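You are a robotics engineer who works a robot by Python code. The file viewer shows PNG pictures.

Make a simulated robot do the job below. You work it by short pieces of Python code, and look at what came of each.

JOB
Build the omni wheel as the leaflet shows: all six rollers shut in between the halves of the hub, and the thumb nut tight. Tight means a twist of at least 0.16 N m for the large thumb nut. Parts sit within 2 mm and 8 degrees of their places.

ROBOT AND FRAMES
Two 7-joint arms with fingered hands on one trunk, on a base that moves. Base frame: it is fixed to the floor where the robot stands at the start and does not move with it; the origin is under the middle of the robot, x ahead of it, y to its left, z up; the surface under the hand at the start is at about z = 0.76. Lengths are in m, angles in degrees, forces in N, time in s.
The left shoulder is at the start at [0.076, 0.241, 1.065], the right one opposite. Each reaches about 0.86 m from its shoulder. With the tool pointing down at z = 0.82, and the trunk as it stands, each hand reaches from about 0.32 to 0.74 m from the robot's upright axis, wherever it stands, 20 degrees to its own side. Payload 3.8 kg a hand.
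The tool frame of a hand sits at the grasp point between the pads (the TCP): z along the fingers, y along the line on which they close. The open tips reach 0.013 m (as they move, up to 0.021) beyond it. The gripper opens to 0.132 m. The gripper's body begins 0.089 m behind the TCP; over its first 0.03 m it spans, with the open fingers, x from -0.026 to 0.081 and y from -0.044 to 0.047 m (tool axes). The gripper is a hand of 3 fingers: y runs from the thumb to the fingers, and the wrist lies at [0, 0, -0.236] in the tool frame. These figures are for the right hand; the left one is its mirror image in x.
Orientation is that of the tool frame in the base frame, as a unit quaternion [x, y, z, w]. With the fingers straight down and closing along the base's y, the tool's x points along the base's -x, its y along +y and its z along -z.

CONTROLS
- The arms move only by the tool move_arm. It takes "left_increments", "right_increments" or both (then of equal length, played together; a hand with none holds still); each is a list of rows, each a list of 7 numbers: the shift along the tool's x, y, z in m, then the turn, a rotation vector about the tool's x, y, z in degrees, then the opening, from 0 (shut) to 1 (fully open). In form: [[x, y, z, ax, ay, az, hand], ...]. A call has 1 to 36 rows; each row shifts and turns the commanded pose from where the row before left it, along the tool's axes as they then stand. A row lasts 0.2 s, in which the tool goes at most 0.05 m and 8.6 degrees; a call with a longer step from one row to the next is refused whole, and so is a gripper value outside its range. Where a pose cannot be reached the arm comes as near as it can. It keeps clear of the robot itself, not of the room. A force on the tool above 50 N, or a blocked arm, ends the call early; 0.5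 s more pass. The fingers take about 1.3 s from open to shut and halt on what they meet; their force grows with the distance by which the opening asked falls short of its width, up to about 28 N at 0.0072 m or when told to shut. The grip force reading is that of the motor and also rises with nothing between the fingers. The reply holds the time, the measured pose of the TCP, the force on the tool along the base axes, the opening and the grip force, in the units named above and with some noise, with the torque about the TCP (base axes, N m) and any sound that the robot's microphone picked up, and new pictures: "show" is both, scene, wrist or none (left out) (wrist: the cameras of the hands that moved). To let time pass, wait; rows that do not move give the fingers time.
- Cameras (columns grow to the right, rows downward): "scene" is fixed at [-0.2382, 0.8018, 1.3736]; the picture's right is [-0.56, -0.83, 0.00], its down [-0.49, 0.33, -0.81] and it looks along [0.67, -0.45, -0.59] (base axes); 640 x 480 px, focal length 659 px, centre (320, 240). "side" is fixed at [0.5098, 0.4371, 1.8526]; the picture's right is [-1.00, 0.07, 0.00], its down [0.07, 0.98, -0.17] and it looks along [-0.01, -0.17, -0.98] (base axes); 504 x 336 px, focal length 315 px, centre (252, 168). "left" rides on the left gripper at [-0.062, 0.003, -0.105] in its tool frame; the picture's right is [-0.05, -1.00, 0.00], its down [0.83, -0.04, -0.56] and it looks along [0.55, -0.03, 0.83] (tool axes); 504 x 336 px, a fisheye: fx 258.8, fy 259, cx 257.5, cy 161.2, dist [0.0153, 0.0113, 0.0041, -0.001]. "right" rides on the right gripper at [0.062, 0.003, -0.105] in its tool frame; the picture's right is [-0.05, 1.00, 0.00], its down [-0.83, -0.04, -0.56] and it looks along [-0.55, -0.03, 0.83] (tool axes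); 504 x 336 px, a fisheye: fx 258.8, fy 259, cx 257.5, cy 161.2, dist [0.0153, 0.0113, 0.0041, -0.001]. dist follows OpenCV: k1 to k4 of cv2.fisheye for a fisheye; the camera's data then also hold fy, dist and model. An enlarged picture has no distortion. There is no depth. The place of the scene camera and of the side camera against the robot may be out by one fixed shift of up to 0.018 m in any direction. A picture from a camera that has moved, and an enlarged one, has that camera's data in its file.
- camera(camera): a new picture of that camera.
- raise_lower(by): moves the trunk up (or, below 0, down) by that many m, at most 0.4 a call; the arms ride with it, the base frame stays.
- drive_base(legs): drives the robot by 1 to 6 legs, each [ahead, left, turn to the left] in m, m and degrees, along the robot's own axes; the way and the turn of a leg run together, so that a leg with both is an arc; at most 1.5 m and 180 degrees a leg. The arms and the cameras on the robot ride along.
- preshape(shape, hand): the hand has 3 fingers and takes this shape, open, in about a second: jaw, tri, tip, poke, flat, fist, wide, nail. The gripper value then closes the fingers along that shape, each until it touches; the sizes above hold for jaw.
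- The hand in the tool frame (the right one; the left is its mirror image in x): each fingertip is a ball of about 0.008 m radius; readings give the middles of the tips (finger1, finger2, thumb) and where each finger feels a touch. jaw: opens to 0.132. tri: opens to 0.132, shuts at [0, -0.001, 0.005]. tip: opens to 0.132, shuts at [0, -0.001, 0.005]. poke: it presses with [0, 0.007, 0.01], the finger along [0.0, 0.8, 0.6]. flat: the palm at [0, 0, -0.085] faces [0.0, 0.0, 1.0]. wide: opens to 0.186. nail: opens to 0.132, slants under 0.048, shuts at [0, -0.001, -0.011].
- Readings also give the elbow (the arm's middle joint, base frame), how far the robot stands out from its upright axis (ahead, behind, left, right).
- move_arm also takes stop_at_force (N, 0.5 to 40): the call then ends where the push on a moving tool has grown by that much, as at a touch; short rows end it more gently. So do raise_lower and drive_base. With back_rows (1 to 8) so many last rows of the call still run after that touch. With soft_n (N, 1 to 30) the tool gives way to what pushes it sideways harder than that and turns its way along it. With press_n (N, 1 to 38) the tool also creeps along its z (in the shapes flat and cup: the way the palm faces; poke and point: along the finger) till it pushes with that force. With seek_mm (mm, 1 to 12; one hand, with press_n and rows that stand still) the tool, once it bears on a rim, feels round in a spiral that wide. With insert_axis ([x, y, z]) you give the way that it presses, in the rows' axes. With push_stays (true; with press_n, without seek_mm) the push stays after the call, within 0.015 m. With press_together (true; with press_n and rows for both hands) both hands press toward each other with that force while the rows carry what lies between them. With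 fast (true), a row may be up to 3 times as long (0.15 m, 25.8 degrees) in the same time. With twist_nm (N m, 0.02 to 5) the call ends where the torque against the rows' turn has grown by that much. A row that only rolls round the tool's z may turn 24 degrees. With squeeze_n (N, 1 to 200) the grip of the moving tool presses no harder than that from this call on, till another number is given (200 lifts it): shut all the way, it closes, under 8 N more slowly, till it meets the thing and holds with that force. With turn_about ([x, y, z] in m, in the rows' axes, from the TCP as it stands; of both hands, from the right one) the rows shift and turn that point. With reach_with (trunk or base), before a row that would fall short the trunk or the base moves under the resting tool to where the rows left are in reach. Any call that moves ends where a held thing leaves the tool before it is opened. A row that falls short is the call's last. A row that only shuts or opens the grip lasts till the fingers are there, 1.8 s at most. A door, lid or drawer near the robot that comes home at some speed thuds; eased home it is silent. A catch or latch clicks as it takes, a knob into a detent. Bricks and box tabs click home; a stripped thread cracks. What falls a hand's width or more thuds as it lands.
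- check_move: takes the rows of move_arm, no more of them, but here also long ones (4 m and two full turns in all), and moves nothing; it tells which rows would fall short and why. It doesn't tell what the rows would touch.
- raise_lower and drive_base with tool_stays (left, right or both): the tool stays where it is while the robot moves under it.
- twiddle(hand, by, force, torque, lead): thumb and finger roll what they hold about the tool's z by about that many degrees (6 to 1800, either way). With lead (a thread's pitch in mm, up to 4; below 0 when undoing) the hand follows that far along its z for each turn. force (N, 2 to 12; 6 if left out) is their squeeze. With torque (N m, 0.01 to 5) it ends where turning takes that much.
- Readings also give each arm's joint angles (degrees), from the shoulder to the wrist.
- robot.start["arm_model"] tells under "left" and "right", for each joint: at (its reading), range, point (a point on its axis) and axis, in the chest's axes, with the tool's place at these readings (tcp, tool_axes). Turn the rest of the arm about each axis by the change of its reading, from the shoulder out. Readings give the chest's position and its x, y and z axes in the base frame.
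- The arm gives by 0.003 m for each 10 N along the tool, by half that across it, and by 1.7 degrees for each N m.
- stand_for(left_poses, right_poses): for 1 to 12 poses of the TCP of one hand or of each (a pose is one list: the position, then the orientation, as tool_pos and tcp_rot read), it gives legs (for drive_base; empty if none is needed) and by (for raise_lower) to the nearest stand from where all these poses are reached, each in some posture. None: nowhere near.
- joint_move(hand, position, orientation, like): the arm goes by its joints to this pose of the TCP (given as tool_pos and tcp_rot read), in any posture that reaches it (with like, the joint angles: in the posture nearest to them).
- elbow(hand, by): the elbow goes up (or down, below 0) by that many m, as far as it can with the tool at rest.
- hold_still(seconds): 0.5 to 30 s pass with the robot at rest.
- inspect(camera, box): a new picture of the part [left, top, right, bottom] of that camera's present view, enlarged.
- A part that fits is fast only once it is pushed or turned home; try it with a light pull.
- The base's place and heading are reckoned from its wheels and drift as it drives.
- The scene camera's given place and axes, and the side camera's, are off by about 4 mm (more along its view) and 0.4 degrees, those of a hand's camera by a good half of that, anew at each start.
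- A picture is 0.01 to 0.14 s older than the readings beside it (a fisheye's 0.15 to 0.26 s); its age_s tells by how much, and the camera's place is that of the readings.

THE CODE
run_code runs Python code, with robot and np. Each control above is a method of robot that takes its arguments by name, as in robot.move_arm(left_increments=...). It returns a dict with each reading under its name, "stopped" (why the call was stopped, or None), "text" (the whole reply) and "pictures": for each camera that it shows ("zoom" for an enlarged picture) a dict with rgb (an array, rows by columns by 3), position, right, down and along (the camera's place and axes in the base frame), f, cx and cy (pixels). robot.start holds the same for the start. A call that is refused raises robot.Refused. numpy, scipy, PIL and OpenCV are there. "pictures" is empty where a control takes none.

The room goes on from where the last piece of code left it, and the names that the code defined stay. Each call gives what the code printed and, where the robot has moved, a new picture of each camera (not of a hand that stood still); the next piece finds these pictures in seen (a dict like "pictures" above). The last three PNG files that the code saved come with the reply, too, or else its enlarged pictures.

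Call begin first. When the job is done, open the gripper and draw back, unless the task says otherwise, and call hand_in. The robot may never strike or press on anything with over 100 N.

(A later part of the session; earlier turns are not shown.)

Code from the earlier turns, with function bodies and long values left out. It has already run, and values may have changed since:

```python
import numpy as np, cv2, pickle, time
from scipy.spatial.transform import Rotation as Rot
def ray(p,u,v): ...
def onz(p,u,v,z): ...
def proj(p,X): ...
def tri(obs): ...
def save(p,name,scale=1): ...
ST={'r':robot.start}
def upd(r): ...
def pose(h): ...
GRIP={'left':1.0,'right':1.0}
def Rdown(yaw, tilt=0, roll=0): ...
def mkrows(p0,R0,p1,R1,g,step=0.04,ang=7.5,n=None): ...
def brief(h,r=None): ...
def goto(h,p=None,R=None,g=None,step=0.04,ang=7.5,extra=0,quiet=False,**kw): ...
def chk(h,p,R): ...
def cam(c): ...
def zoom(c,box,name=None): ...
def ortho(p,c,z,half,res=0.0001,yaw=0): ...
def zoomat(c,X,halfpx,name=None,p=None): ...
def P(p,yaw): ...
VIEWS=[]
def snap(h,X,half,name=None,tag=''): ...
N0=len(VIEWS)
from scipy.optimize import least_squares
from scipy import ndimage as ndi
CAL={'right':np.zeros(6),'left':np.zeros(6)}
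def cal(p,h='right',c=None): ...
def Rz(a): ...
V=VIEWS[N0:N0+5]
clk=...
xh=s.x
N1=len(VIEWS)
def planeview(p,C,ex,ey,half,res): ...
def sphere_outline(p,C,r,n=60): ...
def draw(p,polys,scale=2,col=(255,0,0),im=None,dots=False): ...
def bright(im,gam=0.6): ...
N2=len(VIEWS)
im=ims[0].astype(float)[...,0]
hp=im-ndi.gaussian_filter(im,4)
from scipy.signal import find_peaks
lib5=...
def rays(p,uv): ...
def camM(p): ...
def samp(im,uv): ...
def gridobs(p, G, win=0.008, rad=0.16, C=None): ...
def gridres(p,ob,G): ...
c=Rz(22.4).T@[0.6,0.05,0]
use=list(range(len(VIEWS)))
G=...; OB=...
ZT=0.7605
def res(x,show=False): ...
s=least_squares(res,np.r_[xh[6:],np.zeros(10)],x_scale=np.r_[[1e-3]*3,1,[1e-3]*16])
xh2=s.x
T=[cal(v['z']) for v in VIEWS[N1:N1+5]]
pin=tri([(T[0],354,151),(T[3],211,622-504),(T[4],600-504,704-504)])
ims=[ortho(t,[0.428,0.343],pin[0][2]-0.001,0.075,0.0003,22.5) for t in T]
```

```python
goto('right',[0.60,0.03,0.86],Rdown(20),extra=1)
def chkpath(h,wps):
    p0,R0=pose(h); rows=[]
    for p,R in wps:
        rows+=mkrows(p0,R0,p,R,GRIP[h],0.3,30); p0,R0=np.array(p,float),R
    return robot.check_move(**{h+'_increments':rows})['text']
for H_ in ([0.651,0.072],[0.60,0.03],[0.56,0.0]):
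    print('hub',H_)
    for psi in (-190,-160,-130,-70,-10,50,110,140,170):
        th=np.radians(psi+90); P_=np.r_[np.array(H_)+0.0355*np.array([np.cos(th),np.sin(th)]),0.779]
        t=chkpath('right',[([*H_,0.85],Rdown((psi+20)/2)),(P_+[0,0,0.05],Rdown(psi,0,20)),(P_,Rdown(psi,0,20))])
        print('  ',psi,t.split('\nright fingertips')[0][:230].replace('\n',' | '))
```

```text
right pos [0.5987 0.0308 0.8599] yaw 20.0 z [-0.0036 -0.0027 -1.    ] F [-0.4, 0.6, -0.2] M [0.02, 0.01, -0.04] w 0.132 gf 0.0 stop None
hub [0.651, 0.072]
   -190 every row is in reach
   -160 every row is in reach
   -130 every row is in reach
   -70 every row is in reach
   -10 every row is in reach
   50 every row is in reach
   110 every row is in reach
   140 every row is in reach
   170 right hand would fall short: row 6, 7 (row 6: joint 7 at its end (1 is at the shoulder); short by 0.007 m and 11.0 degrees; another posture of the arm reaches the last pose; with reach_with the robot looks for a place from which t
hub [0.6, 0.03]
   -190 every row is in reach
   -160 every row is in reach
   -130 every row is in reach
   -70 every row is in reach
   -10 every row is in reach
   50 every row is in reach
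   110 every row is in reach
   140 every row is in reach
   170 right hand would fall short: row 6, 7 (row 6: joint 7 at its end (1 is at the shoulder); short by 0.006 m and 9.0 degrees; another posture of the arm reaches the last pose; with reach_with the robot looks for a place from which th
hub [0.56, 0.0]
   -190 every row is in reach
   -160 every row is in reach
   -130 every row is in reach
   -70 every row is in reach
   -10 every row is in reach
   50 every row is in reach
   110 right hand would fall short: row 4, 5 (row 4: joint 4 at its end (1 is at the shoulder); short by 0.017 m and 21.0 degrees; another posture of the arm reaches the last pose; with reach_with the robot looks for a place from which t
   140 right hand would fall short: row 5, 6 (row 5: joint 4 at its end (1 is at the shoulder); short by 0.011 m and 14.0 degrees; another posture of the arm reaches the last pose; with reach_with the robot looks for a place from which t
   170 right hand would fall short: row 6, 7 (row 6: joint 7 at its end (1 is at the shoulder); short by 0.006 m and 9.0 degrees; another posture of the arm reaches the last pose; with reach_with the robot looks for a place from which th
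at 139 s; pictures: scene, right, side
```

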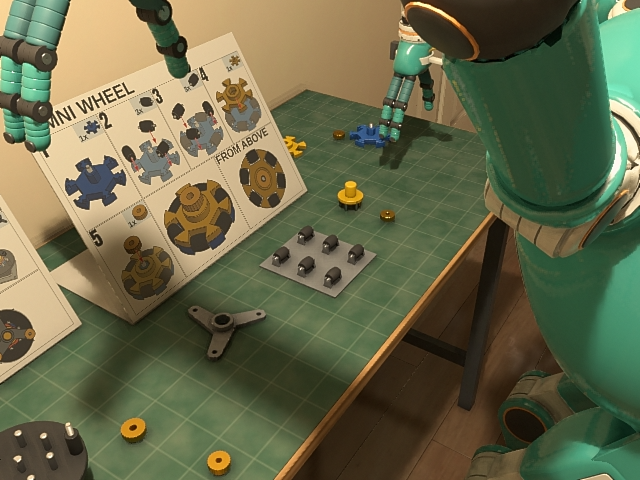

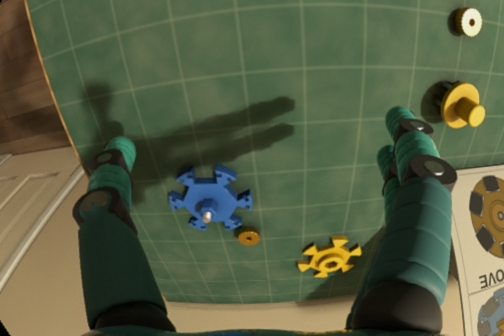

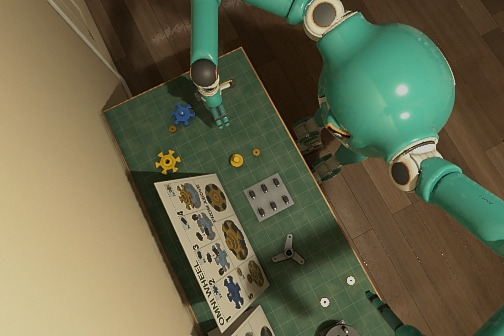

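```python
lib6=r'''
HG=dict(Ro=0.0432,ri=0.026,hw=0.01155,th=0.0125)
RS=0.0355
def hub_edges(g):
    Ro,ri,hw=g['Ro'],g['ri'],g['hw']; P=[];N=[]
    ro=np.sqrt(Ro**2-hw**2); a0=np.arcsin(hw/Ro)
    for k in range(6):
        R=Rz(60*k); p=[];n=[]
        for f in np.linspace(-0.85,0.85,11): p.append([ri,f*hw,0]); n.append([1,0,0])
        for sg in (-1,1):
            for f in (0.1,0.2,0.3,0.38,0.82,0.9): p.append([ri+f*(ro-ri),sg*hw,0]); n.append([0,-sg,0])
        for f in np.linspace(0.08,0.92,11):
            a=a0+f*(np.pi/3-2*a0); p.append([Ro*np.cos(a),Ro*np.sin(a),0]); n.append([np.cos(a),np.sin(a),0])
        P.append(np.array(p)@R.T); N.append(np.array(n)@R.T)
    return np.vstack(P),np.vstack(N)
def hub_outline(x,g=HG,dz=0):
    Ro,ri,hw=g['Ro'],g['ri'],g['hw']; ro=np.sqrt(Ro**2-hw**2); a0=np.arcsin(hw/Ro); pts=[]
    for k in range(6):
        p=[[ro,-hw],[RS+0.00215,-hw],[RS+0.00215,-0.0166],[RS-0.00215,-0.0166],[RS-0.00215,-hw],[ri,-hw],[ri,hw],[RS-0.00215,hw],[RS-0.00215,0.0166],[RS+0.00215,0.0166],[RS+0.00215,hw]]+[[Ro*np.cos(a),Ro*np.sin(a)] for a in np.linspace(a0,np.pi/3-a0,8)]
        pts.append(np.c_[np.array(p),np.zeros(len(p))]@Rz(60*k+x[3]).T)
    return np.vstack(pts)+[x[0],x[1],x[2]+dz]
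def blueness(rgb):
    f=rgb.astype(float); return (f[...,2]-0.35*f[...,0]-0.65*f[...,1])/(f.sum(-1)/3+25)
def yellowness(rgb):
    f=rgb.astype(float); return (f[...,0]-0.6*f[...,1]-0.4*f[...,2])/(f.sum(-1)/3+25)
def hub_obs(p,x,g=HG,win=0.002,col='blue',toponly=False):
    P,N=hub_edges(g); R=Rz(x[3]); Pw=P@R.T+x[:3]; Nw=N@R.T
    front=((p['position']-Pw)*Nw).sum(1)>0
    Pw=Pw-np.outer(front,[0,0,g['th']])
    rgb=p['rgb']; H,W=rgb.shape[:2]; f=rgb.astype(float)
    B=ndi.gaussian_filter((blueness if col=='blue' else yellowness)(rgb),0.6)
    t=np.arange(-win-0.0008,win+0.00081,0.00005); out=[]
    for i in range(len(P)):
        if toponly and front[i]: continue
        X=Pw[i]+t[:,None]*Nw[i]; uv=proj(p,X)
        if uv.min()<2 or uv[:,0].max()>W-3 or uv[:,1].max()>H-3: continue
        b=samp(B,uv); d=b[:-24]-b[24:]; k=np.argmax(ndi.gaussian_filter1d(b[8:-16]-b[16:-8],2))
        if d[k]<0.25 or b[k]<0.2 or b[k+24]>0.0: continue
        c=np.array([samp(f[...,j],uv[k+24:k+25])[0] for j in range(3)])
        if not(c[1]>c[0]*1.0 and c[1]>c[2]*1.12 and c[0]>0.6*c[1] and c[0]>0.9*c[2]): continue
        # edge: half way in colour between inside and outside
        cs=np.stack([samp(f[...,j],uv[k:k+25]) for j in range(3)],1); e=cs[2]-cs[-3]; w=(cs-cs[-3])@e/(e@e)
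        j=np.where((w[:-1]>=0.5)&(w[1:]<0.5))[0]
        if len(j)!=1 or np.linalg.norm(e)<25: continue
        j=j[0]; tt=t[k+j]+0.00005*(w[j]-0.5)/(w[j]-w[j+1])
        out.append([*rays(p,proj(p,Pw[i]+tt*Nw[i]))[0],i,front[i]])
    return np.array(out).reshape(-1,5)
def hub_res(p,ob,x,g=HG):
    P,N=hub_edges(g); i=ob[:,3].astype(int); R=Rz(x[3]); Pw=P[i]@R.T+x[:3]; Nw=N[i]@R.T
    z=x[2]-ob[:,4]*g['th']; d=ob[:,:3]@camM(p).T; o=np.array(p['position']); X=o+d*((z-o[2])/d[:,2])[:,None]
    return ((X-Pw)*Nw).sum(1)
def fit_hub(ps,x,g=HG,wins=(0.004,0.002,0.0008),zsig=0.002,col='blue',quiet=False,toponly=False):
    if isinstance(ps,dict): ps=[ps]
    x=np.array(x,float); z0=x[2]
    for win in wins:
        obs=[hub_obs(p,x,g,win,col,toponly) for p in ps]
        s=least_squares(lambda y:np.r_[np.concatenate([hub_res(p,ob,y,g) for p,ob in zip(ps,obs)])*1e4,(y[2]-z0)/zsig],x,loss='soft_l1',f_scale=1.0,x_scale=[1e-3,1e-3,1e-3,1]); x=s.x
    if not quiet: print('hub fit',x,'n',sum(map(len,obs)),'mad mm %.3f'%(np.median(np.abs(s.fun))/10))
    return x
'''
open('lib6.py','w').write(lib6); exec(lib6)
xs=[fit_hub(cal(v['z']),[0.7262,0.018,0.773,19.8]) for v in V]
obs=[hub_obs(cal(v['z']),x,HG,0.0008) for v,x in zip(V,xs)]
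def res(y):
    g=dict(Ro=y[0],ri=y[1],hw=y[2],th=y[3])
    return np.r_[np.concatenate([hub_res(cal(v['z']),ob,y[4+4*j:8+4*j],g) for j,(v,ob) in enumerate(zip(V,obs))])*1e4,(y[6::4]-y[3]-ZT)/0.0002]
s=least_squares(res,np.r_[0.0432,0.026,0.01155,0.0125,np.concatenate(xs)],loss='soft_l1',x_scale=np.r_[[1e-3]*4,[1e-3,1e-3,1e-3,1]*5]); print(s.x[:4]*1000); print(s.x[4:].reshape(5,4), np.median(np.abs(s.fun))/10)
HG.update(Ro=s.x[0],ri=s.x[1],hw=s.x[2],th=s.x[3])
ims=[draw(cal(V[j]['z']),[hub_outline(s.x[4+4*j:8+4*j])],1.5) for j in (1,3)]
save(np.hstack(ims),'a.png')
```

```text
hub fit [ 0.7258  0.018   0.7719 19.8037] n 116 mad mm 0.072
hub fit [ 0.7264  0.0188  0.773  19.7678] n 117 mad mm 0.149
hub fit [ 0.7274  0.0183  0.7722 20.082 ] n 176 mad mm 0.114
hub fit [ 0.7267  0.0169  0.7727 19.6232] n 147 mad mm 0.100
hub fit [ 0.7259  0.0171  0.7733 19.9525] n 133 mad mm 0.089
[43.5276 26.2952 11.8459 10.8607]
[[ 0.7259  0.0187  0.7704 19.8101]
 [ 0.7268  0.0189  0.7719 19.7845]
 [ 0.7277  0.0181  0.7711 19.8255]
 [ 0.7266  0.0165  0.7716 19.8807]
 [ 0.7253  0.0168  0.7718 19.8095]] 0.06645290325552533
at 139 s; pictures: a.png
```

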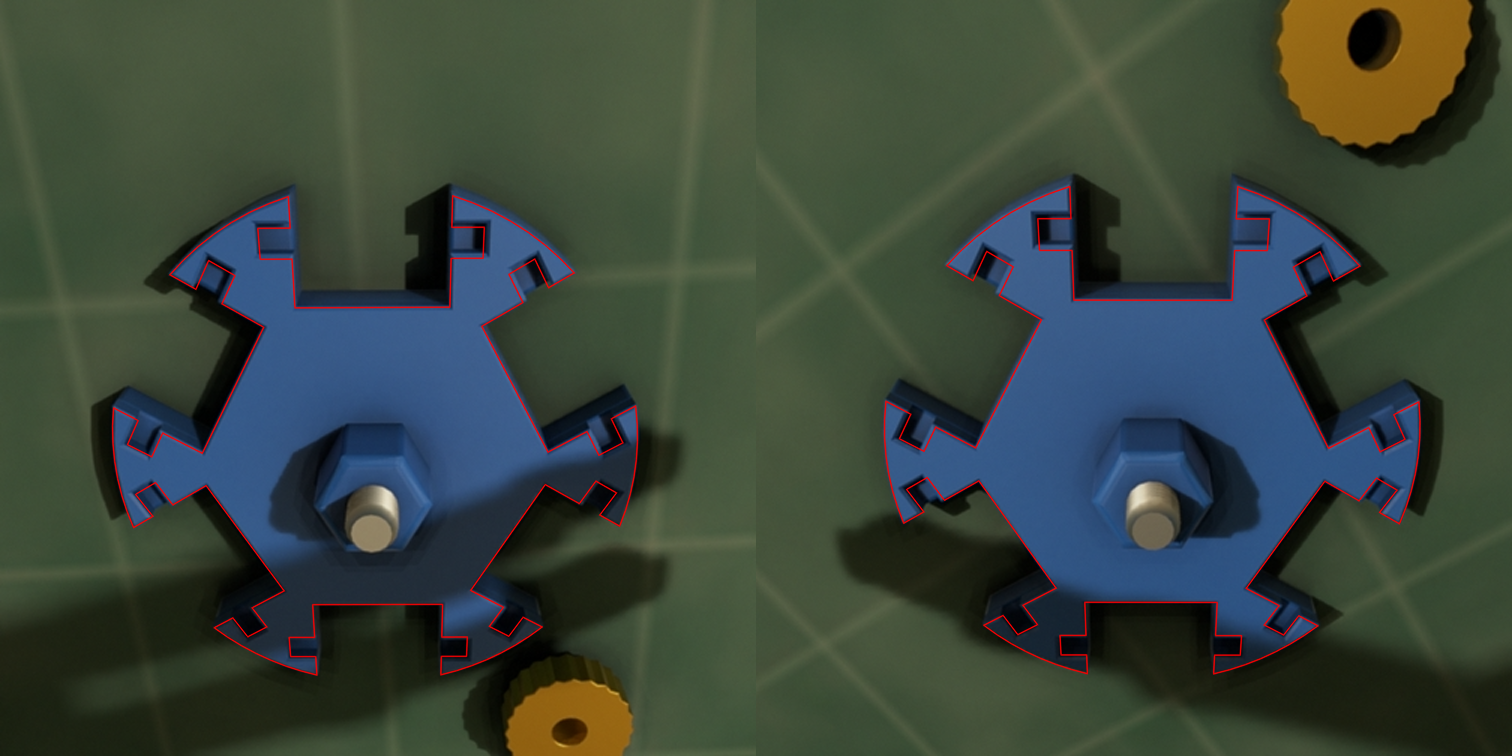

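```python
OBZ=[gridobs(cal(v['z']),G,0.004) for v in VIEWS]
print([len(o) for o in OBZ])
# offset between zoom and full
for i in (1,3,7,9,17,21,23):
    ez=gridres(cal(VIEWS[i]['z']),OBZ[i],G)*1000; ef=gridres(cal(VIEWS[i]['full']),OB[i],G)*1000
    print(i,[np.round((np.median(ez[OBZ[i][:,3]==a]),np.median(ef[OB[i][:,3]==a])),2) for a in (0,1)])
nv=len(VIEWS)
def res(y):
    c=y[:6]; G_=y[6:11]; hx=y[11:15]; g=dict(Ro=y[15],ri=y[16],hw=y[17],th=y[18]); d=y[19:].reshape(nv,3); out=[]
    for i,v in enumerate(VIEWS):
        p=cal(v['z'],c=c); p['position']=p['position']+d[i]
        if len(OBZ[i]): out.append(gridres(p,OBZ[i],G_)/0.0006)
        if N0<=i<N0+5: out.append(hub_res(p,obs[i-N0],hx,g)/0.0003)
    return np.r_[np.concatenate(out),d.ravel()/0.0005,c[:3]/0.003,c[3:]/0.005]
y0=np.r_[CAL['right'],G,0.7265,0.018,0.7715,19.8,0.0435,0.0263,0.01185,0.011,np.zeros(3*nv)]
xs_=np.full(len(y0),1e-3); xs_[8]=0.1; xs_[14]=0.1; xs_[9]=1e-4
s=least_squares(res,y0,loss='soft_l1',x_scale=xs_,max_nfev=30); print(s.x[:6]*1000,s.x[6:15],s.x[15:19]*1000); print(np.round(s.x[19:].reshape(nv,3)*1000,1))
```

```text
[3, 10, 16, 12, 12, 19, 5, 2, 5, 4, 6, 8, 10, 15, 7, 6, 68, 26, 27, 23, 33, 28, 52, 15, 20]
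1 [array([-0.73, -0.97]), array([0.55, 0.36])]
3 [array([ 0.51, -0.16]), array([-0.51,  0.04])]
numpy/_core/fromnumeric.py:3860: RuntimeWarning: Mean of empty slice.
  return _methods._mean(a, axis=axis, dtype=dtype,
numpy/_core/_methods.py:144: RuntimeWarning: invalid value encountered in scalar divide
  ret = ret.dtype.type(ret / rcount)
7 [array([ nan, 1.16]), array([0.79, 0.5 ])]
9 [array([-0.57, -0.23]), array([-0.74, -1.36])]
17 [array([-0.45, -0.78]), array([ 0.58, -0.79])]
21 [array([-0.16, -0.39]), array([-0.2 ,  0.12])]
23 [array([1.02, 0.61]), array([-0.42, -0.22])]
[ 0.3617 -0.8841 -2.6314 -2.6311 -0.8422 -3.8709] [ 0.5502 -0.1639 22.6831  0.05    0.7611  0.7261  0.0177  0.773  19.8428] [43.0336 25.9804 11.8087 11.0466]
[[-0.  -0.  -0.1]
 [ 0.9  0.2  0.6]
 [ 0.6  0.3  0. ]
 [ 0.1 -0.2  0.2]
 [-0.7  0.1 -0.3]
 [-0.3 -0.   0. ]
 [-0.1 -0.   0.7]
 [ 0.  -0.6 -0.6]
 [-0.7 -0.6  0. ]
 [-0.2  0.3 -0.3]
 [ 0.3  0.3 -0.5]
 [-0.1  0.2 -0. ]
 [-0.3  0.2  0.3]
 [-0.1 -0.2 -0.1]
 [ 0.2 -0.2  0.2]
 [ 0.6 -0.   0.2]
 [-1.3 -1.3 -0.5]
 [ 0.3  0.  -0. ]
 [-0.6  0.4  0.1]
 [ 0.5 -0.9  0.4]
 [-0.5  0.2 -0.7]
 [ 0.5  0.1 -0.1]
 [-0.1  0.1  0.5]
 [-0.1 -0.1 -0.3]
 [ 1.   0.4  0.1]]
at 139 s; pictures: none, as the robot has not moved
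```

```python
CAL['right']=s.x[:6].copy(); G=s.x[6:11].copy(); ZT=0.761
HG.update(Ro=0.04303,ri=0.026,hw=0.0118,th=0.01105)
HUB=np.array([0.7261,0.0177,0.7728,19.84])
R_=Rdown(-10.2); tgt=np.r_[HUB[:2],0.825]
goto('right',tgt+[0,0,0.02],R_,g=0.26,quiet=True)
for i in range(4):
    r=goto('right',tgt,R_,quiet=True,extra=1); p,R=pose('right'); print(np.round((p-tgt)*1000,1),np.round(np.degrees((R*R_.inv()).as_rotvec()),2),r['time_s'])
for i in range(4):
    r=upd(robot.hold_still(seconds=0.5)); p,R=pose('right'); print('hold',np.round((p-tgt)*1000,1),np.round(np.degrees((R*R_.inv()).as_rotvec()),2),r['chest position'])
v=snap('right',HUB[:3],85,'a.png'); x=fit_hub(cal(v['z']),HUB)
```

```text
[ 2.3 -1.5  0.1] [-0.09  0.24  0.22] 141.6
[-1.3  0.6 -0.1] [-0.37 -0.31 -0.24] 142.1
[ 0.2 -0.8  0. ] [ 0.22 -0.13  0.1 ] 142.6
[0.6 1.7 0.9] [ 0.02  0.23 -0.24] 143.4
hold [0.6 1.9 1. ] [ 0.02  0.23 -0.24] [0.1353, 0.0891, 1.0774]
hold [0.6 1.9 0.9] [ 0.02  0.23 -0.24] [0.1353, 0.0891, 1.0774]
hold [0.6 1.9 0.9] [ 0.02  0.23 -0.24] [0.1353, 0.0891, 1.0774]
hold [0.6 1.9 0.9] [ 0.02  0.23 -0.24] [0.1353, 0.0891, 1.0774]
hub fit [ 0.725   0.0187  0.7734 19.9029] n 130 mad mm 0.059
at 146 s; pictures: scene, right, side, a.png
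```

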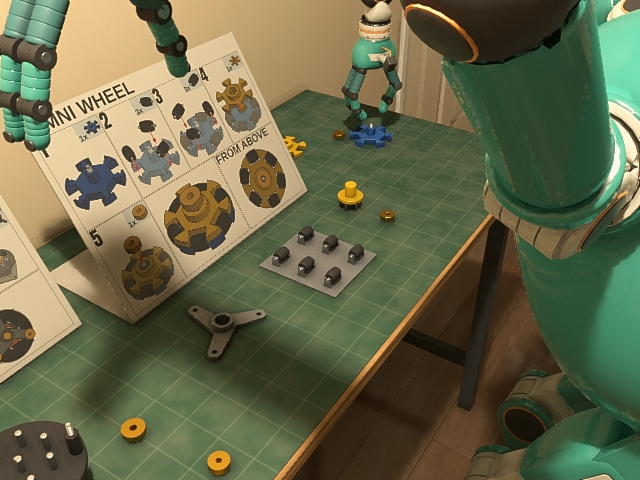

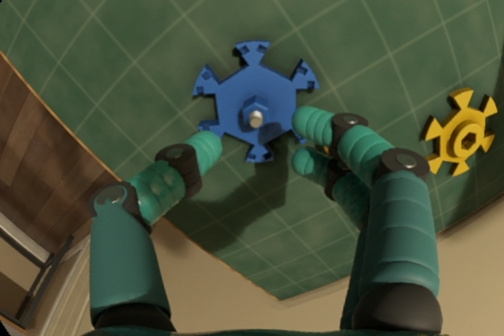

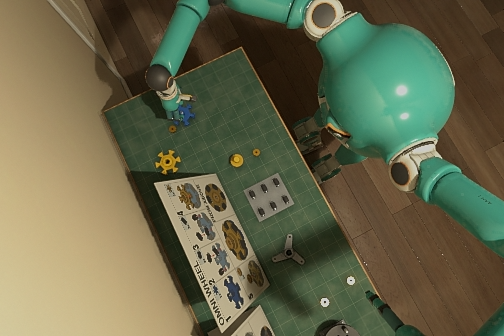

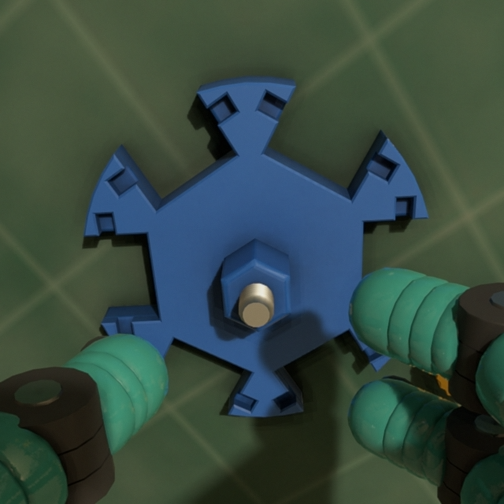

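```python
def hubtool(x=None,half=85):
    z=zoomat('right',HUB[:3],half,p=ST['lastfull']) 
    x=fit_hub(cal(z),HUB,quiet=True,wins=(0.002,0.0008)); 
    zc=cal(z); M=camM(zc)
    return x, M.T@(x[:3]-zc['position'])
ST['lastfull']=v['full']
p0,R0=pose('right'); x0,c0=hubtool()
g=GRIP['right']
for d in ([0,0,0],[0,0,0],[0,0,0],[0.0005,0,0],[0.0005,0,0],[0,0.001,0],[0,0.001,0],[-0.001,-0.002,0],[0,0,0.001],[0,0,0.001],[0,0,-0.002],[0,0,0]):
    r=upd(robot.move_arm(right_increments=[[*d,0,0,0,g]])); upd(robot.hold_still(seconds=0.5)); p,R=pose('right'); x,c=hubtool()
    true=-R0.inv().apply(camM(cal(v['z']))@(c-c0))
    print(np.array(d)*1000,'read',np.round(R0.inv().apply(p-p0)*1000,1),np.round(np.degrees((R0.inv()*R).as_rotvec()),2),'cam',np.round(true*1000,2),'hubworld',np.round((x[:3]-HUB[:3])*1000,1))
```

```text
[0 0 0] read [0. 0. 0.] [0. 0. 0.] cam [-0.    0.01  0.03] hubworld [-1.2  1.   0.6]
[0 0 0] read [0. 0. 0.] [0. 0. 0.] cam [0.01 0.02 0.01] hubworld [-1.1  1.1  0.6]
[0 0 0] read [0. 0. 0.] [0. 0. 0.] cam [0.01 0.02 0.03] hubworld [-1.1  1.   0.6]
[0.5 0.  0. ] read [0. 0. 0.] [0. 0. 0.] cam [0.01 0.   0.03] hubworld [-1.1  1.   0.6]
[0.5 0.  0. ] read [ 1.5 -0.9 -0.1] [0. 0. 0.] cam [0.94 0.43 0.01] hubworld [-0.3  1.   0.6]
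[0. 1. 0.] read [ 1.5 -0.9 -0.1] [0. 0. 0.] cam [0.92 0.43 0.03] hubworld [-0.2  1.   0.6]
[0. 1. 0.] read [ 0.7  0.1 -0.6] [0. 0. 0.] cam [ 0.21  1.73 -1.02] hubworld [-0.   0.7  0.4]
[-1. -2.  0.] read [-0.5 -0.9 -1.3] [0. 0. 0.] cam [ 0.13  0.   -0.9 ] hubworld [-0.6  1.6  0.5]
[0. 0. 1.] read [ 1.2 -1.7  1.5] [0. 0. 0.] cam [ 0.08 -0.07  0.16] hubworld [ 0.4  1.  -0.1]
[0. 0. 1.] read [-0.4 -1.4  1.2] [0. 0. 0.] cam [ 0.1  -0.04  1.14] hubworld [ 0.3 -0.1  0.3]
[ 0.  0. -2.] read [ 0.1 -0.8  0.5] [0. 0. 0.] cam [ 0.12 -0.02  0.13] hubworld [0.3 0.1 1. ]
[0 0 0] read [ 0.1 -0.9  0.5] [0. 0. 0.] cam [ 0.09 -0.07  0.17] hubworld [0.3 0.1 1. ]
at 157 s; pictures: scene, side, 309_zoom.png, 312_zoom.png, 315_zoom.png
```

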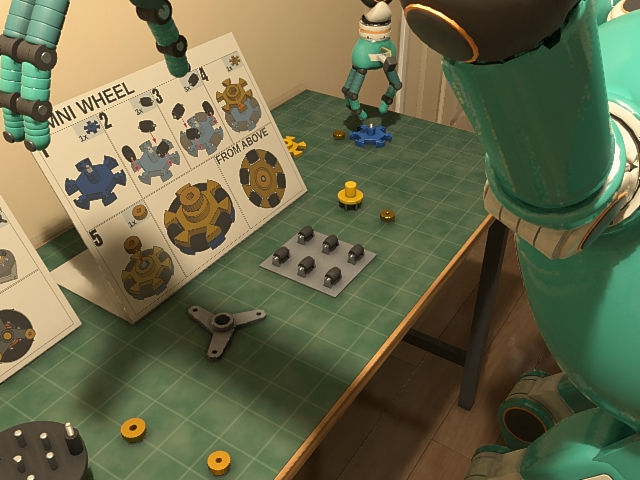

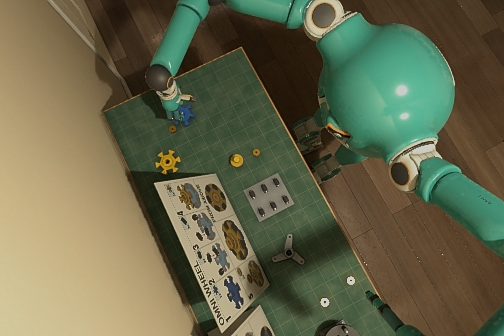

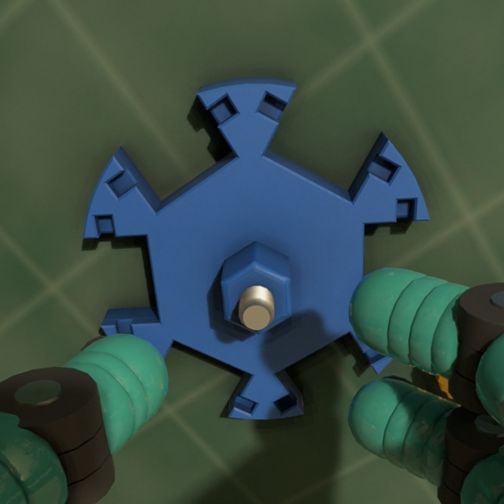

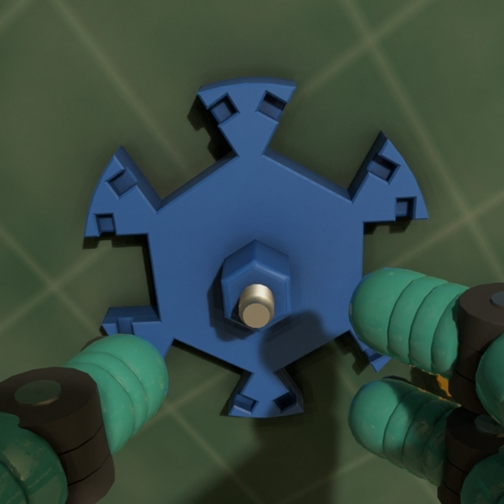

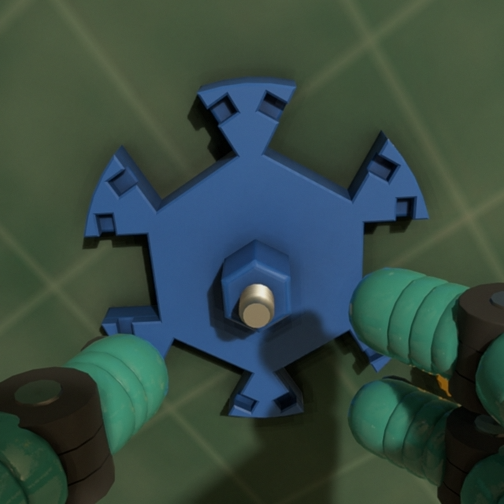

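```python
lib7=r'''
def look(h,X,half=85,name=None):
    upd(robot.hold_still(seconds=0.5))
    full=cam(h); z=zoomat(h,X,half,name,p=full)
    return cal(z,h)
def grip(h,g,n=1,quiet=False,**kw):
    GRIP[h]=g; r=upd(robot.move_arm(**{h+'_increments':[[0,0,0,0,0,0,float(g)]]*n},**kw))
    if not quiet: brief(h,r); print('  tips',r[h+'_fingertips'],{k:v for k,v in r.items() if 'touch' in k or 'sound' in k or 'heard' in k})
    return r
def rel(h,d=(0,0,0),rot=None,about=None,**kw):
    p,R=pose(h); d=np.array(d,float)
    if rot is None: return goto(h,p+d,R,**kw)
    dR=rot if isinstance(rot,Rot) else Rot.from_rotvec(np.radians(rot))
    c=p if about is None else np.array(about)
    return goto(h,c+dR.apply(p-c)+d,dR*R,**kw)
'''
open('lib7.py','w').write(lib7); exec(lib7)
grip('right',0.2,2)
z=look('right',HUB[:3]); x=fit_hub(z,HUB)
R_=Rdown(x[3]-30); tgt=np.r_[x[:2],x[2]+0.0155]-R_.apply([0,0.0014,0])
r=goto('right',tgt,R_,step=0.01,stop_at_force=4); print(r['text'])
z=look('right',HUB[:3],name='a.png'); x=fit_hub(z,HUB); p,R=pose('right'); print(R.inv().apply(x[:3]-p))
zoomat('scene',HUB[:3]+[0,0,0.01],50,'b.png');
```

```text
right pos [0.7264 0.0188 0.8254] yaw -10.4 z [-0.004   0.0004 -1.    ] F [-0.4, 0.1, -0.1] M [0.01, -0.01, -0.01] w 0.0265 gf 0.0 stop None
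  tips [[0.0119, 0.021, 0.0045], [-0.0122, 0.0209, 0.0046], [0.0003, -0.0217, 0.0042]] {}
hub fit [ 0.7264  0.0178  0.7739 19.7827] n 114 mad mm 0.046
right pos [0.7259 0.0162 0.7889] yaw -10.0 z [-0.002   0.0002 -1.    ] F [0.1, -0.8, 0.3] M [0.03, 0.0, 0.01] w 0.0258 gf 0.0 stop None
time_s: 160.2
left_tool_pos: [0.2436, 0.6638, 1.1828]
left_tcp_rot: [-0.195, 0.981, 0.0, 0.0]
left_ft_force: [-0.3, -0.1, -0.1]
left_moment: [0.0, -0.05, 0.04]
left_width: 0.1318
left_grip_force: 0.0
left_shape: jaw
left_fingertips: [[-0.0118, 0.0739, 0.0047], [0.0123, 0.0742, 0.0054], [-0.0002, -0.0743, 0.0036]]
left_joint angles: [43.2, 139.3, -6.9, 78.3, -45.3, 108.8, -91.5]
left_elbow: [0.0025, 0.5335, 1.3036]
right_tool_pos: [0.7259, 0.0162, 0.7889]
right_tcp_rot: [0.087, 0.996, 0.0, -0.001]
right_ft_force: [0.1, -0.8, 0.3]
right_moment: [0.03, 0.0, 0.01]
right_width: 0.0258
right_grip_force: 0.0
right_shape: jaw
right_fingertips: [[0.0119, 0.021, 0.0045], [-0.0122, 0.0209, 0.0046], [0.0003, -0.0217, 0.0042]]
right_joint angles: [93.1, 70.9, -69.1, 90.1, 88.8, -82.6, -16.8]
right_elbow: [0.5669, -0.2315, 1.0643]
right joints allow a turn about the tool's z of: [190.0, -150.0]
trunk travel left (down, up): [-0.379, 0.102]
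robot x, y, heading: [0.0946, 0.0744, 22.4]
stands out: [0.612, 0.28, 0.573, 0.532]
chest position: [0.1354, 0.0891, 1.0774]
chest axes: [[0.8271, 0.3418, -0.4461], [-0.3819, 0.9242, 0.0], [0.4123, 0.1703, 0.895]]
hub fit [ 0.7258  0.0179  0.7727 19.9005] n 99 mad mm 0.070
[0.0005 0.0016 0.0167]
at 161 s; pictures: scene, right, side, a.png, b.png
```

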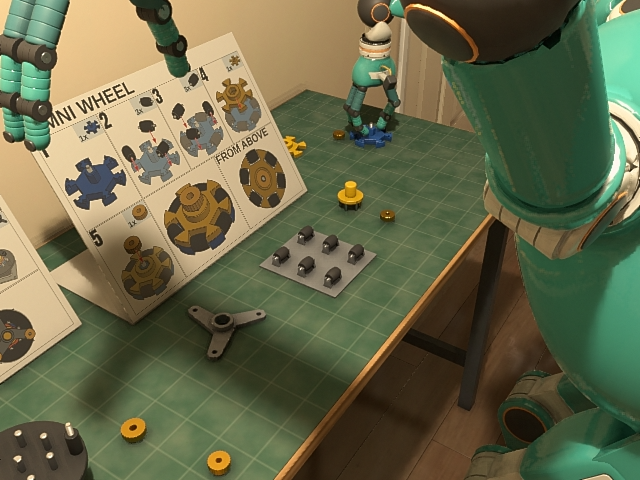

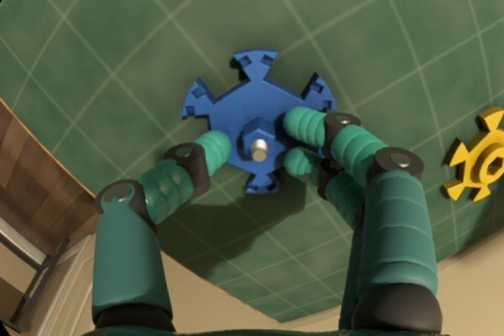

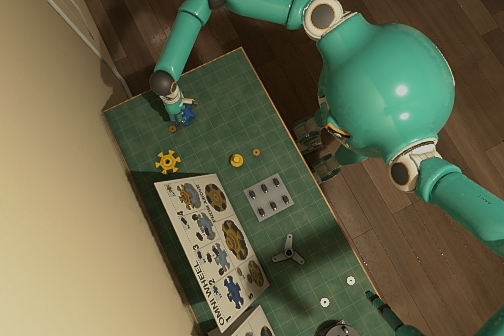

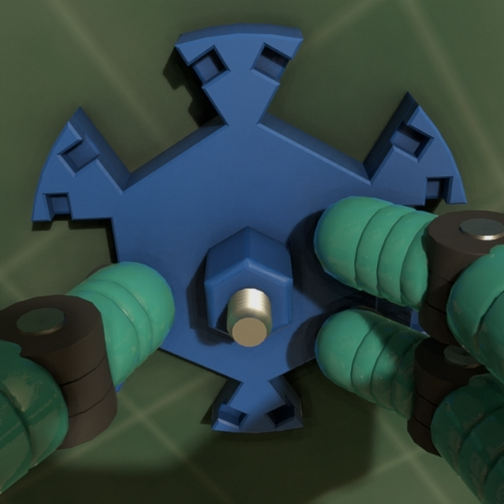

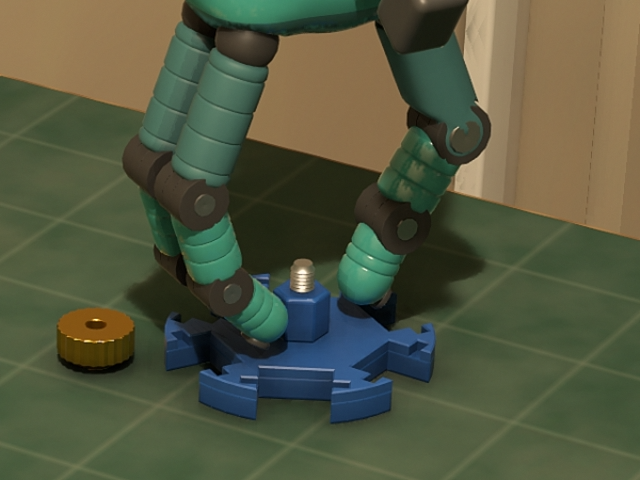

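```python
rel('right',[0,0,-0.0015],stop_at_force=4)
r=grip('right',0.0,1,squeeze_n=7); print([l for l in r['text'].split('\n') if 'left' not in l])
r=rel('right',[0,0,0.006],step=0.002,stop_at_force=4,extra=3); print(r.get('right_mean force'))
z=look('right',HUB[:3],name='a.png'); x=fit_hub(z,HUB+[0,0,0.004,0],zsig=0.01); p,R=pose('right'); print(R.inv().apply(x[:3]-p))
zoomat('scene',HUB[:3]+[0,0,0.01],50,'b.png');
```

```text
right pos [0.7259 0.0161 0.7877] yaw -10.0 z [ 0.  0. -1.] F [-0.9, 0.7, -0.2] M [-0.02, -0.02, -0.05] w 0.0258 gf 0.0 stop None
right pos [0.7258 0.0163 0.7878] yaw -10.0 z [-0.002   0.0002 -1.    ] F [-0.2, -0.1, 0.0] M [0.02, 0.0, 0.0] w 0.0069 gf 6.3 stop None
  tips [[0.0118, 0.011, 0.0049], [-0.0115, 0.0106, 0.0062], [0.0002, -0.0139, 0.0032]] {'right_touch': [[0.0064, 0.0082, 0.0051], [-0.0062, 0.0066, 0.0065], [0.0004, -0.0068, 0.0043]]}
['time_s: 162.6', 'right_tool_pos: [0.7258, 0.0163, 0.7878]', 'right_tcp_rot: [0.087, 0.996, 0.0, -0.001]', 'right_ft_force: [-0.2, -0.1, 0.0]', 'right_mean force: [-0.01, -0.05, 0.32]', 'right_moment: [0.02, 0.0, 0.0]', 'right_width: 0.0069', 'right_grip_force: 6.3', 'right_shape: jaw', 'right_fingertips: [[0.0118, 0.011, 0.0049], [-0.0115, 0.0106, 0.0062], [0.0002, -0.0139, 0.0032]]', 'right_touch: [[0.0064, 0.0082, 0.0051], [-0.0062, 0.0066, 0.0065], [0.0004, -0.0068, 0.0043]]', 'right_joint angles: [93.0, 70.9, -69.1, 90.2, 88.7, -82.4, -16.8]', 'right_elbow: [0.5667, -0.2357, 1.0638]', "right joints allow a turn about the tool's z of: [190.0, -150.0]", 'robot x, y, heading: [0.0946, 0.0744, 22.4]', 'stands out: [0.611, 0.28, 0.573, 0.533]', 'chest position: [0.1354, 0.0891, 1.0774]', 'chest axes: [[0.8272, 0.3418, -0.4461], [-0.3819, 0.9242, 0.0001], [0.4123, 0.1703, 0.895]]']
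right pos [0.7268 0.015  0.7946] yaw -10.0 z [-0.002   0.0002 -1.    ] F [-0.1, -0.1, -0.9] M [0.0, -0.01, 0.03] w 0.0064 gf 4.9 stop None
[0.37, 0.02, -0.17]
hub fit [ 0.7272  0.0177  0.7801 19.8116] n 92 mad mm 0.037
[-0.0001  0.0028  0.0144]
at 165 s; pictures: scene, right, side, a.png, b.png
```

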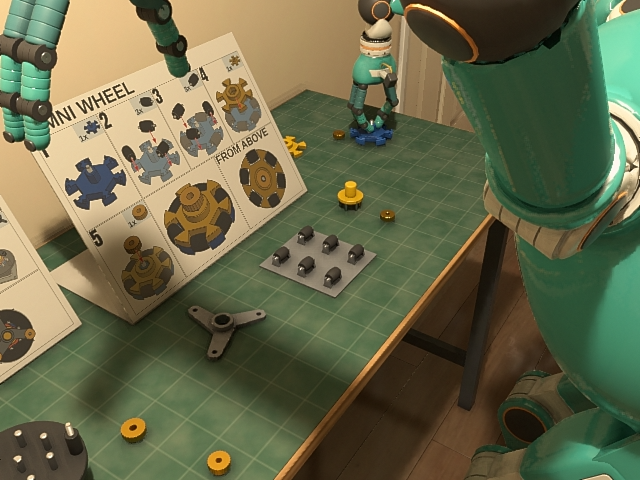

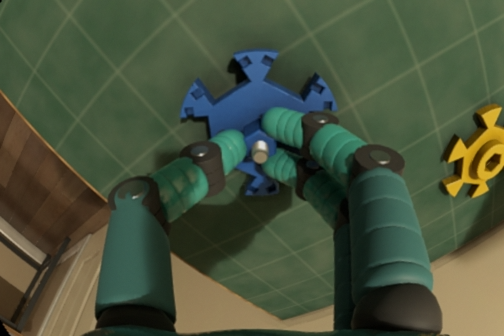

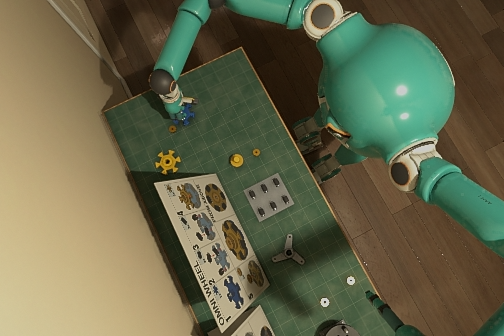

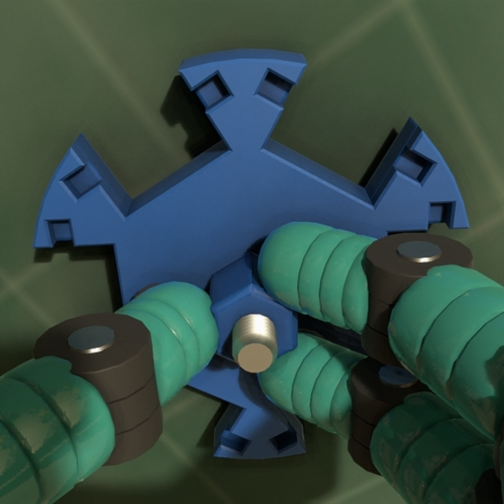

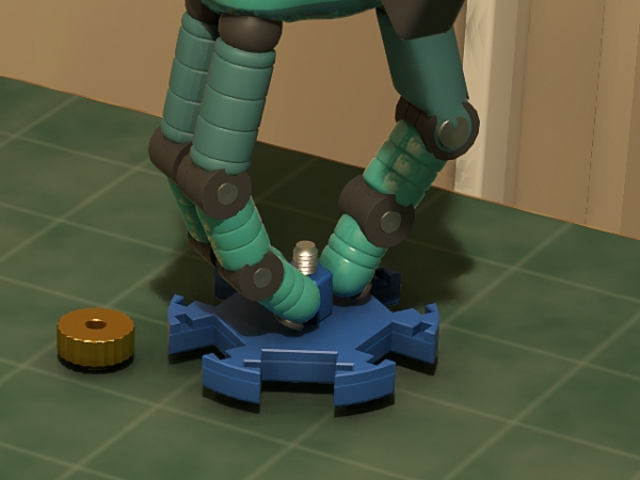

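```python
goto('right',[0.70,0.015,0.80],Rdown(-10),step=0.012,quiet=True)
goto('right',[0.640,0.060,0.80],Rdown(3),step=0.015,ang=3)
r=rel('right',[0,0,-0.018],step=0.002,stop_at_force=2.0); 
r=upd(robot.hold_still(seconds=0.6)); print(r.get('right_mean force'),r['right_tool_pos'])
HUB=np.array([0.640,0.063,0.7728,33])
z=look('right',HUB[:3],name='a.png'); x=fit_hub(z,HUB,zsig=0.01)
zoomat('scene',HUB[:3]+[0,0,0.01],50,'b.png');
```

```text
right pos [0.6399 0.0599 0.7999] yaw 2.9 z [ 0.006   0.0001 -1.    ] F [0.4, -0.2, -0.6] M [0.0, 0.03, 0.02] w 0.0065 gf 5.2 stop None
STOPPED stopped in row 8 (right hand): the force on the tool changed by as much as was asked; the commanded pose now lies on the row's line, as far along as the tool got
right pos [0.6407 0.0602 0.7881] yaw 2.7 z [ 0.002  0.002 -1.   ] F [-0.1, 0.3, 0.3] M [0.03, 0.03, 0.02] w 0.0066 gf 5.7 stop stopped in row 8 (right hand): the force on the tool changed by as much as was asked; the commanded pose now lies on the row's line, as far along as the tool got
[-0.27, -0.09, 0.6] [0.6407, 0.0601, 0.7881]
hub fit [ 0.6394  0.0625  0.7727 32.4549] n 80 mad mm 0.051
at 170 s; pictures: scene, right, side, a.png, b.png
```

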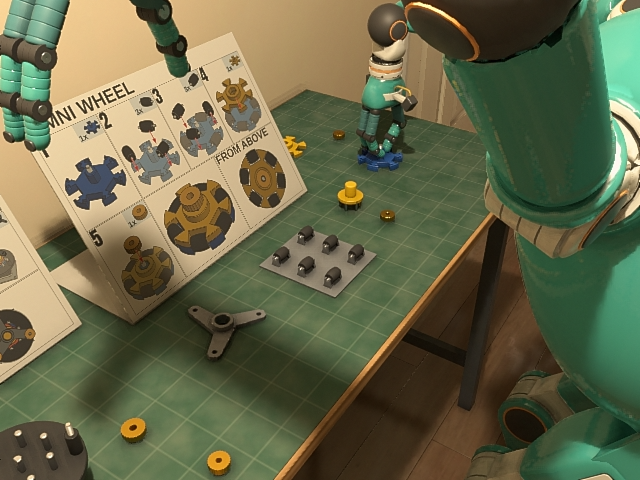

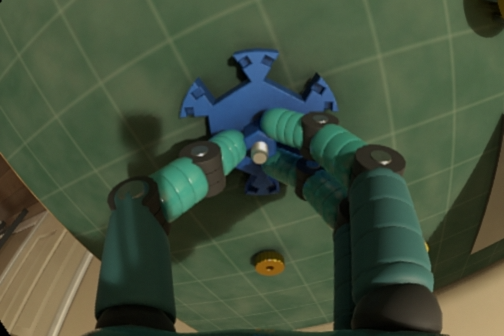

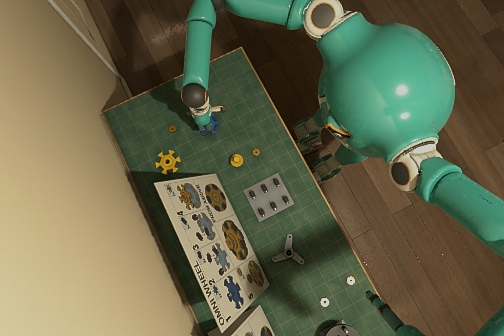

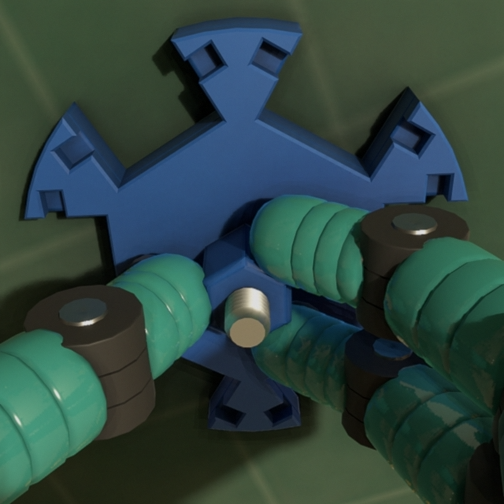

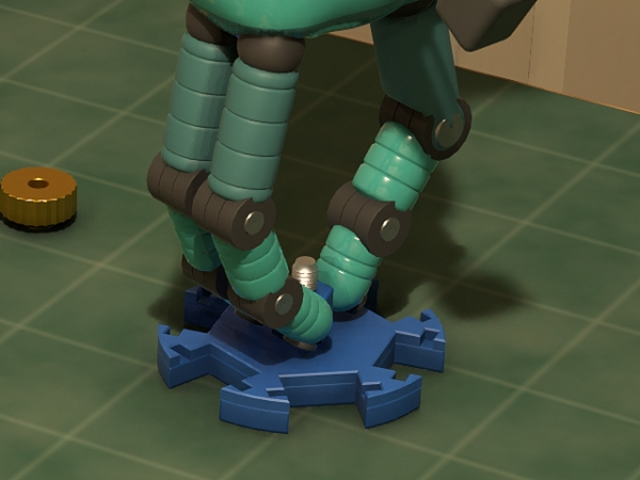

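```python
grip('right',0.22,2,quiet=True)
rel('right',[0,0,0.04],step=0.01,quiet=True)
z=look('right',HUB[:3]); HUB=fit_hub(z,HUB)
rel('right',[0,0,0.04],quiet=True)
TC=np.array([0.428,0.343,0.7795])
ROL={(i,j):TC+Rz(22.5)@[a,l,0] for i,a in enumerate((-0.037,0.0095,0.0557)) for j,l in enumerate((0.029,-0.0395))}
print(ROL)
c=ROL[(0,1)]; RV=[]
goto('right',c+[0,0,0.08],Rdown(22.5),g=0.6,quiet=True)
for yaw,dz in ((112.5,0.035),(67,0.035),(22.5,0.03),(-22,0.035),(-67.5,0.035)):
    goto('right',c+[0,0,dz],Rdown(yaw),quiet=True)
    RV.append(look('right',c,42))
ims=[bright(cv2.resize(v['rgb'],(504,504))) for v in RV]; ims.append(ims[0]*0)
save(np.vstack([np.hstack(ims[:3]),np.hstack(ims[3:6])]),'a.png')
```

```text
hub fit [ 0.6403  0.0629  0.7728 32.5588] n 99 mad mm 0.073
{(0, 0): array([0.3827, 0.3556, 0.7795]), (0, 1): array([0.4089, 0.2923, 0.7795]), (1, 0): array([0.4257, 0.3734, 0.7795]), (1, 1): array([0.4519, 0.3101, 0.7795]), (2, 0): array([0.4684, 0.3911, 0.7795]), (2, 1): array([0.4946, 0.3278, 0.7795])}
at 188 s; pictures: scene, right, side, a.png
```

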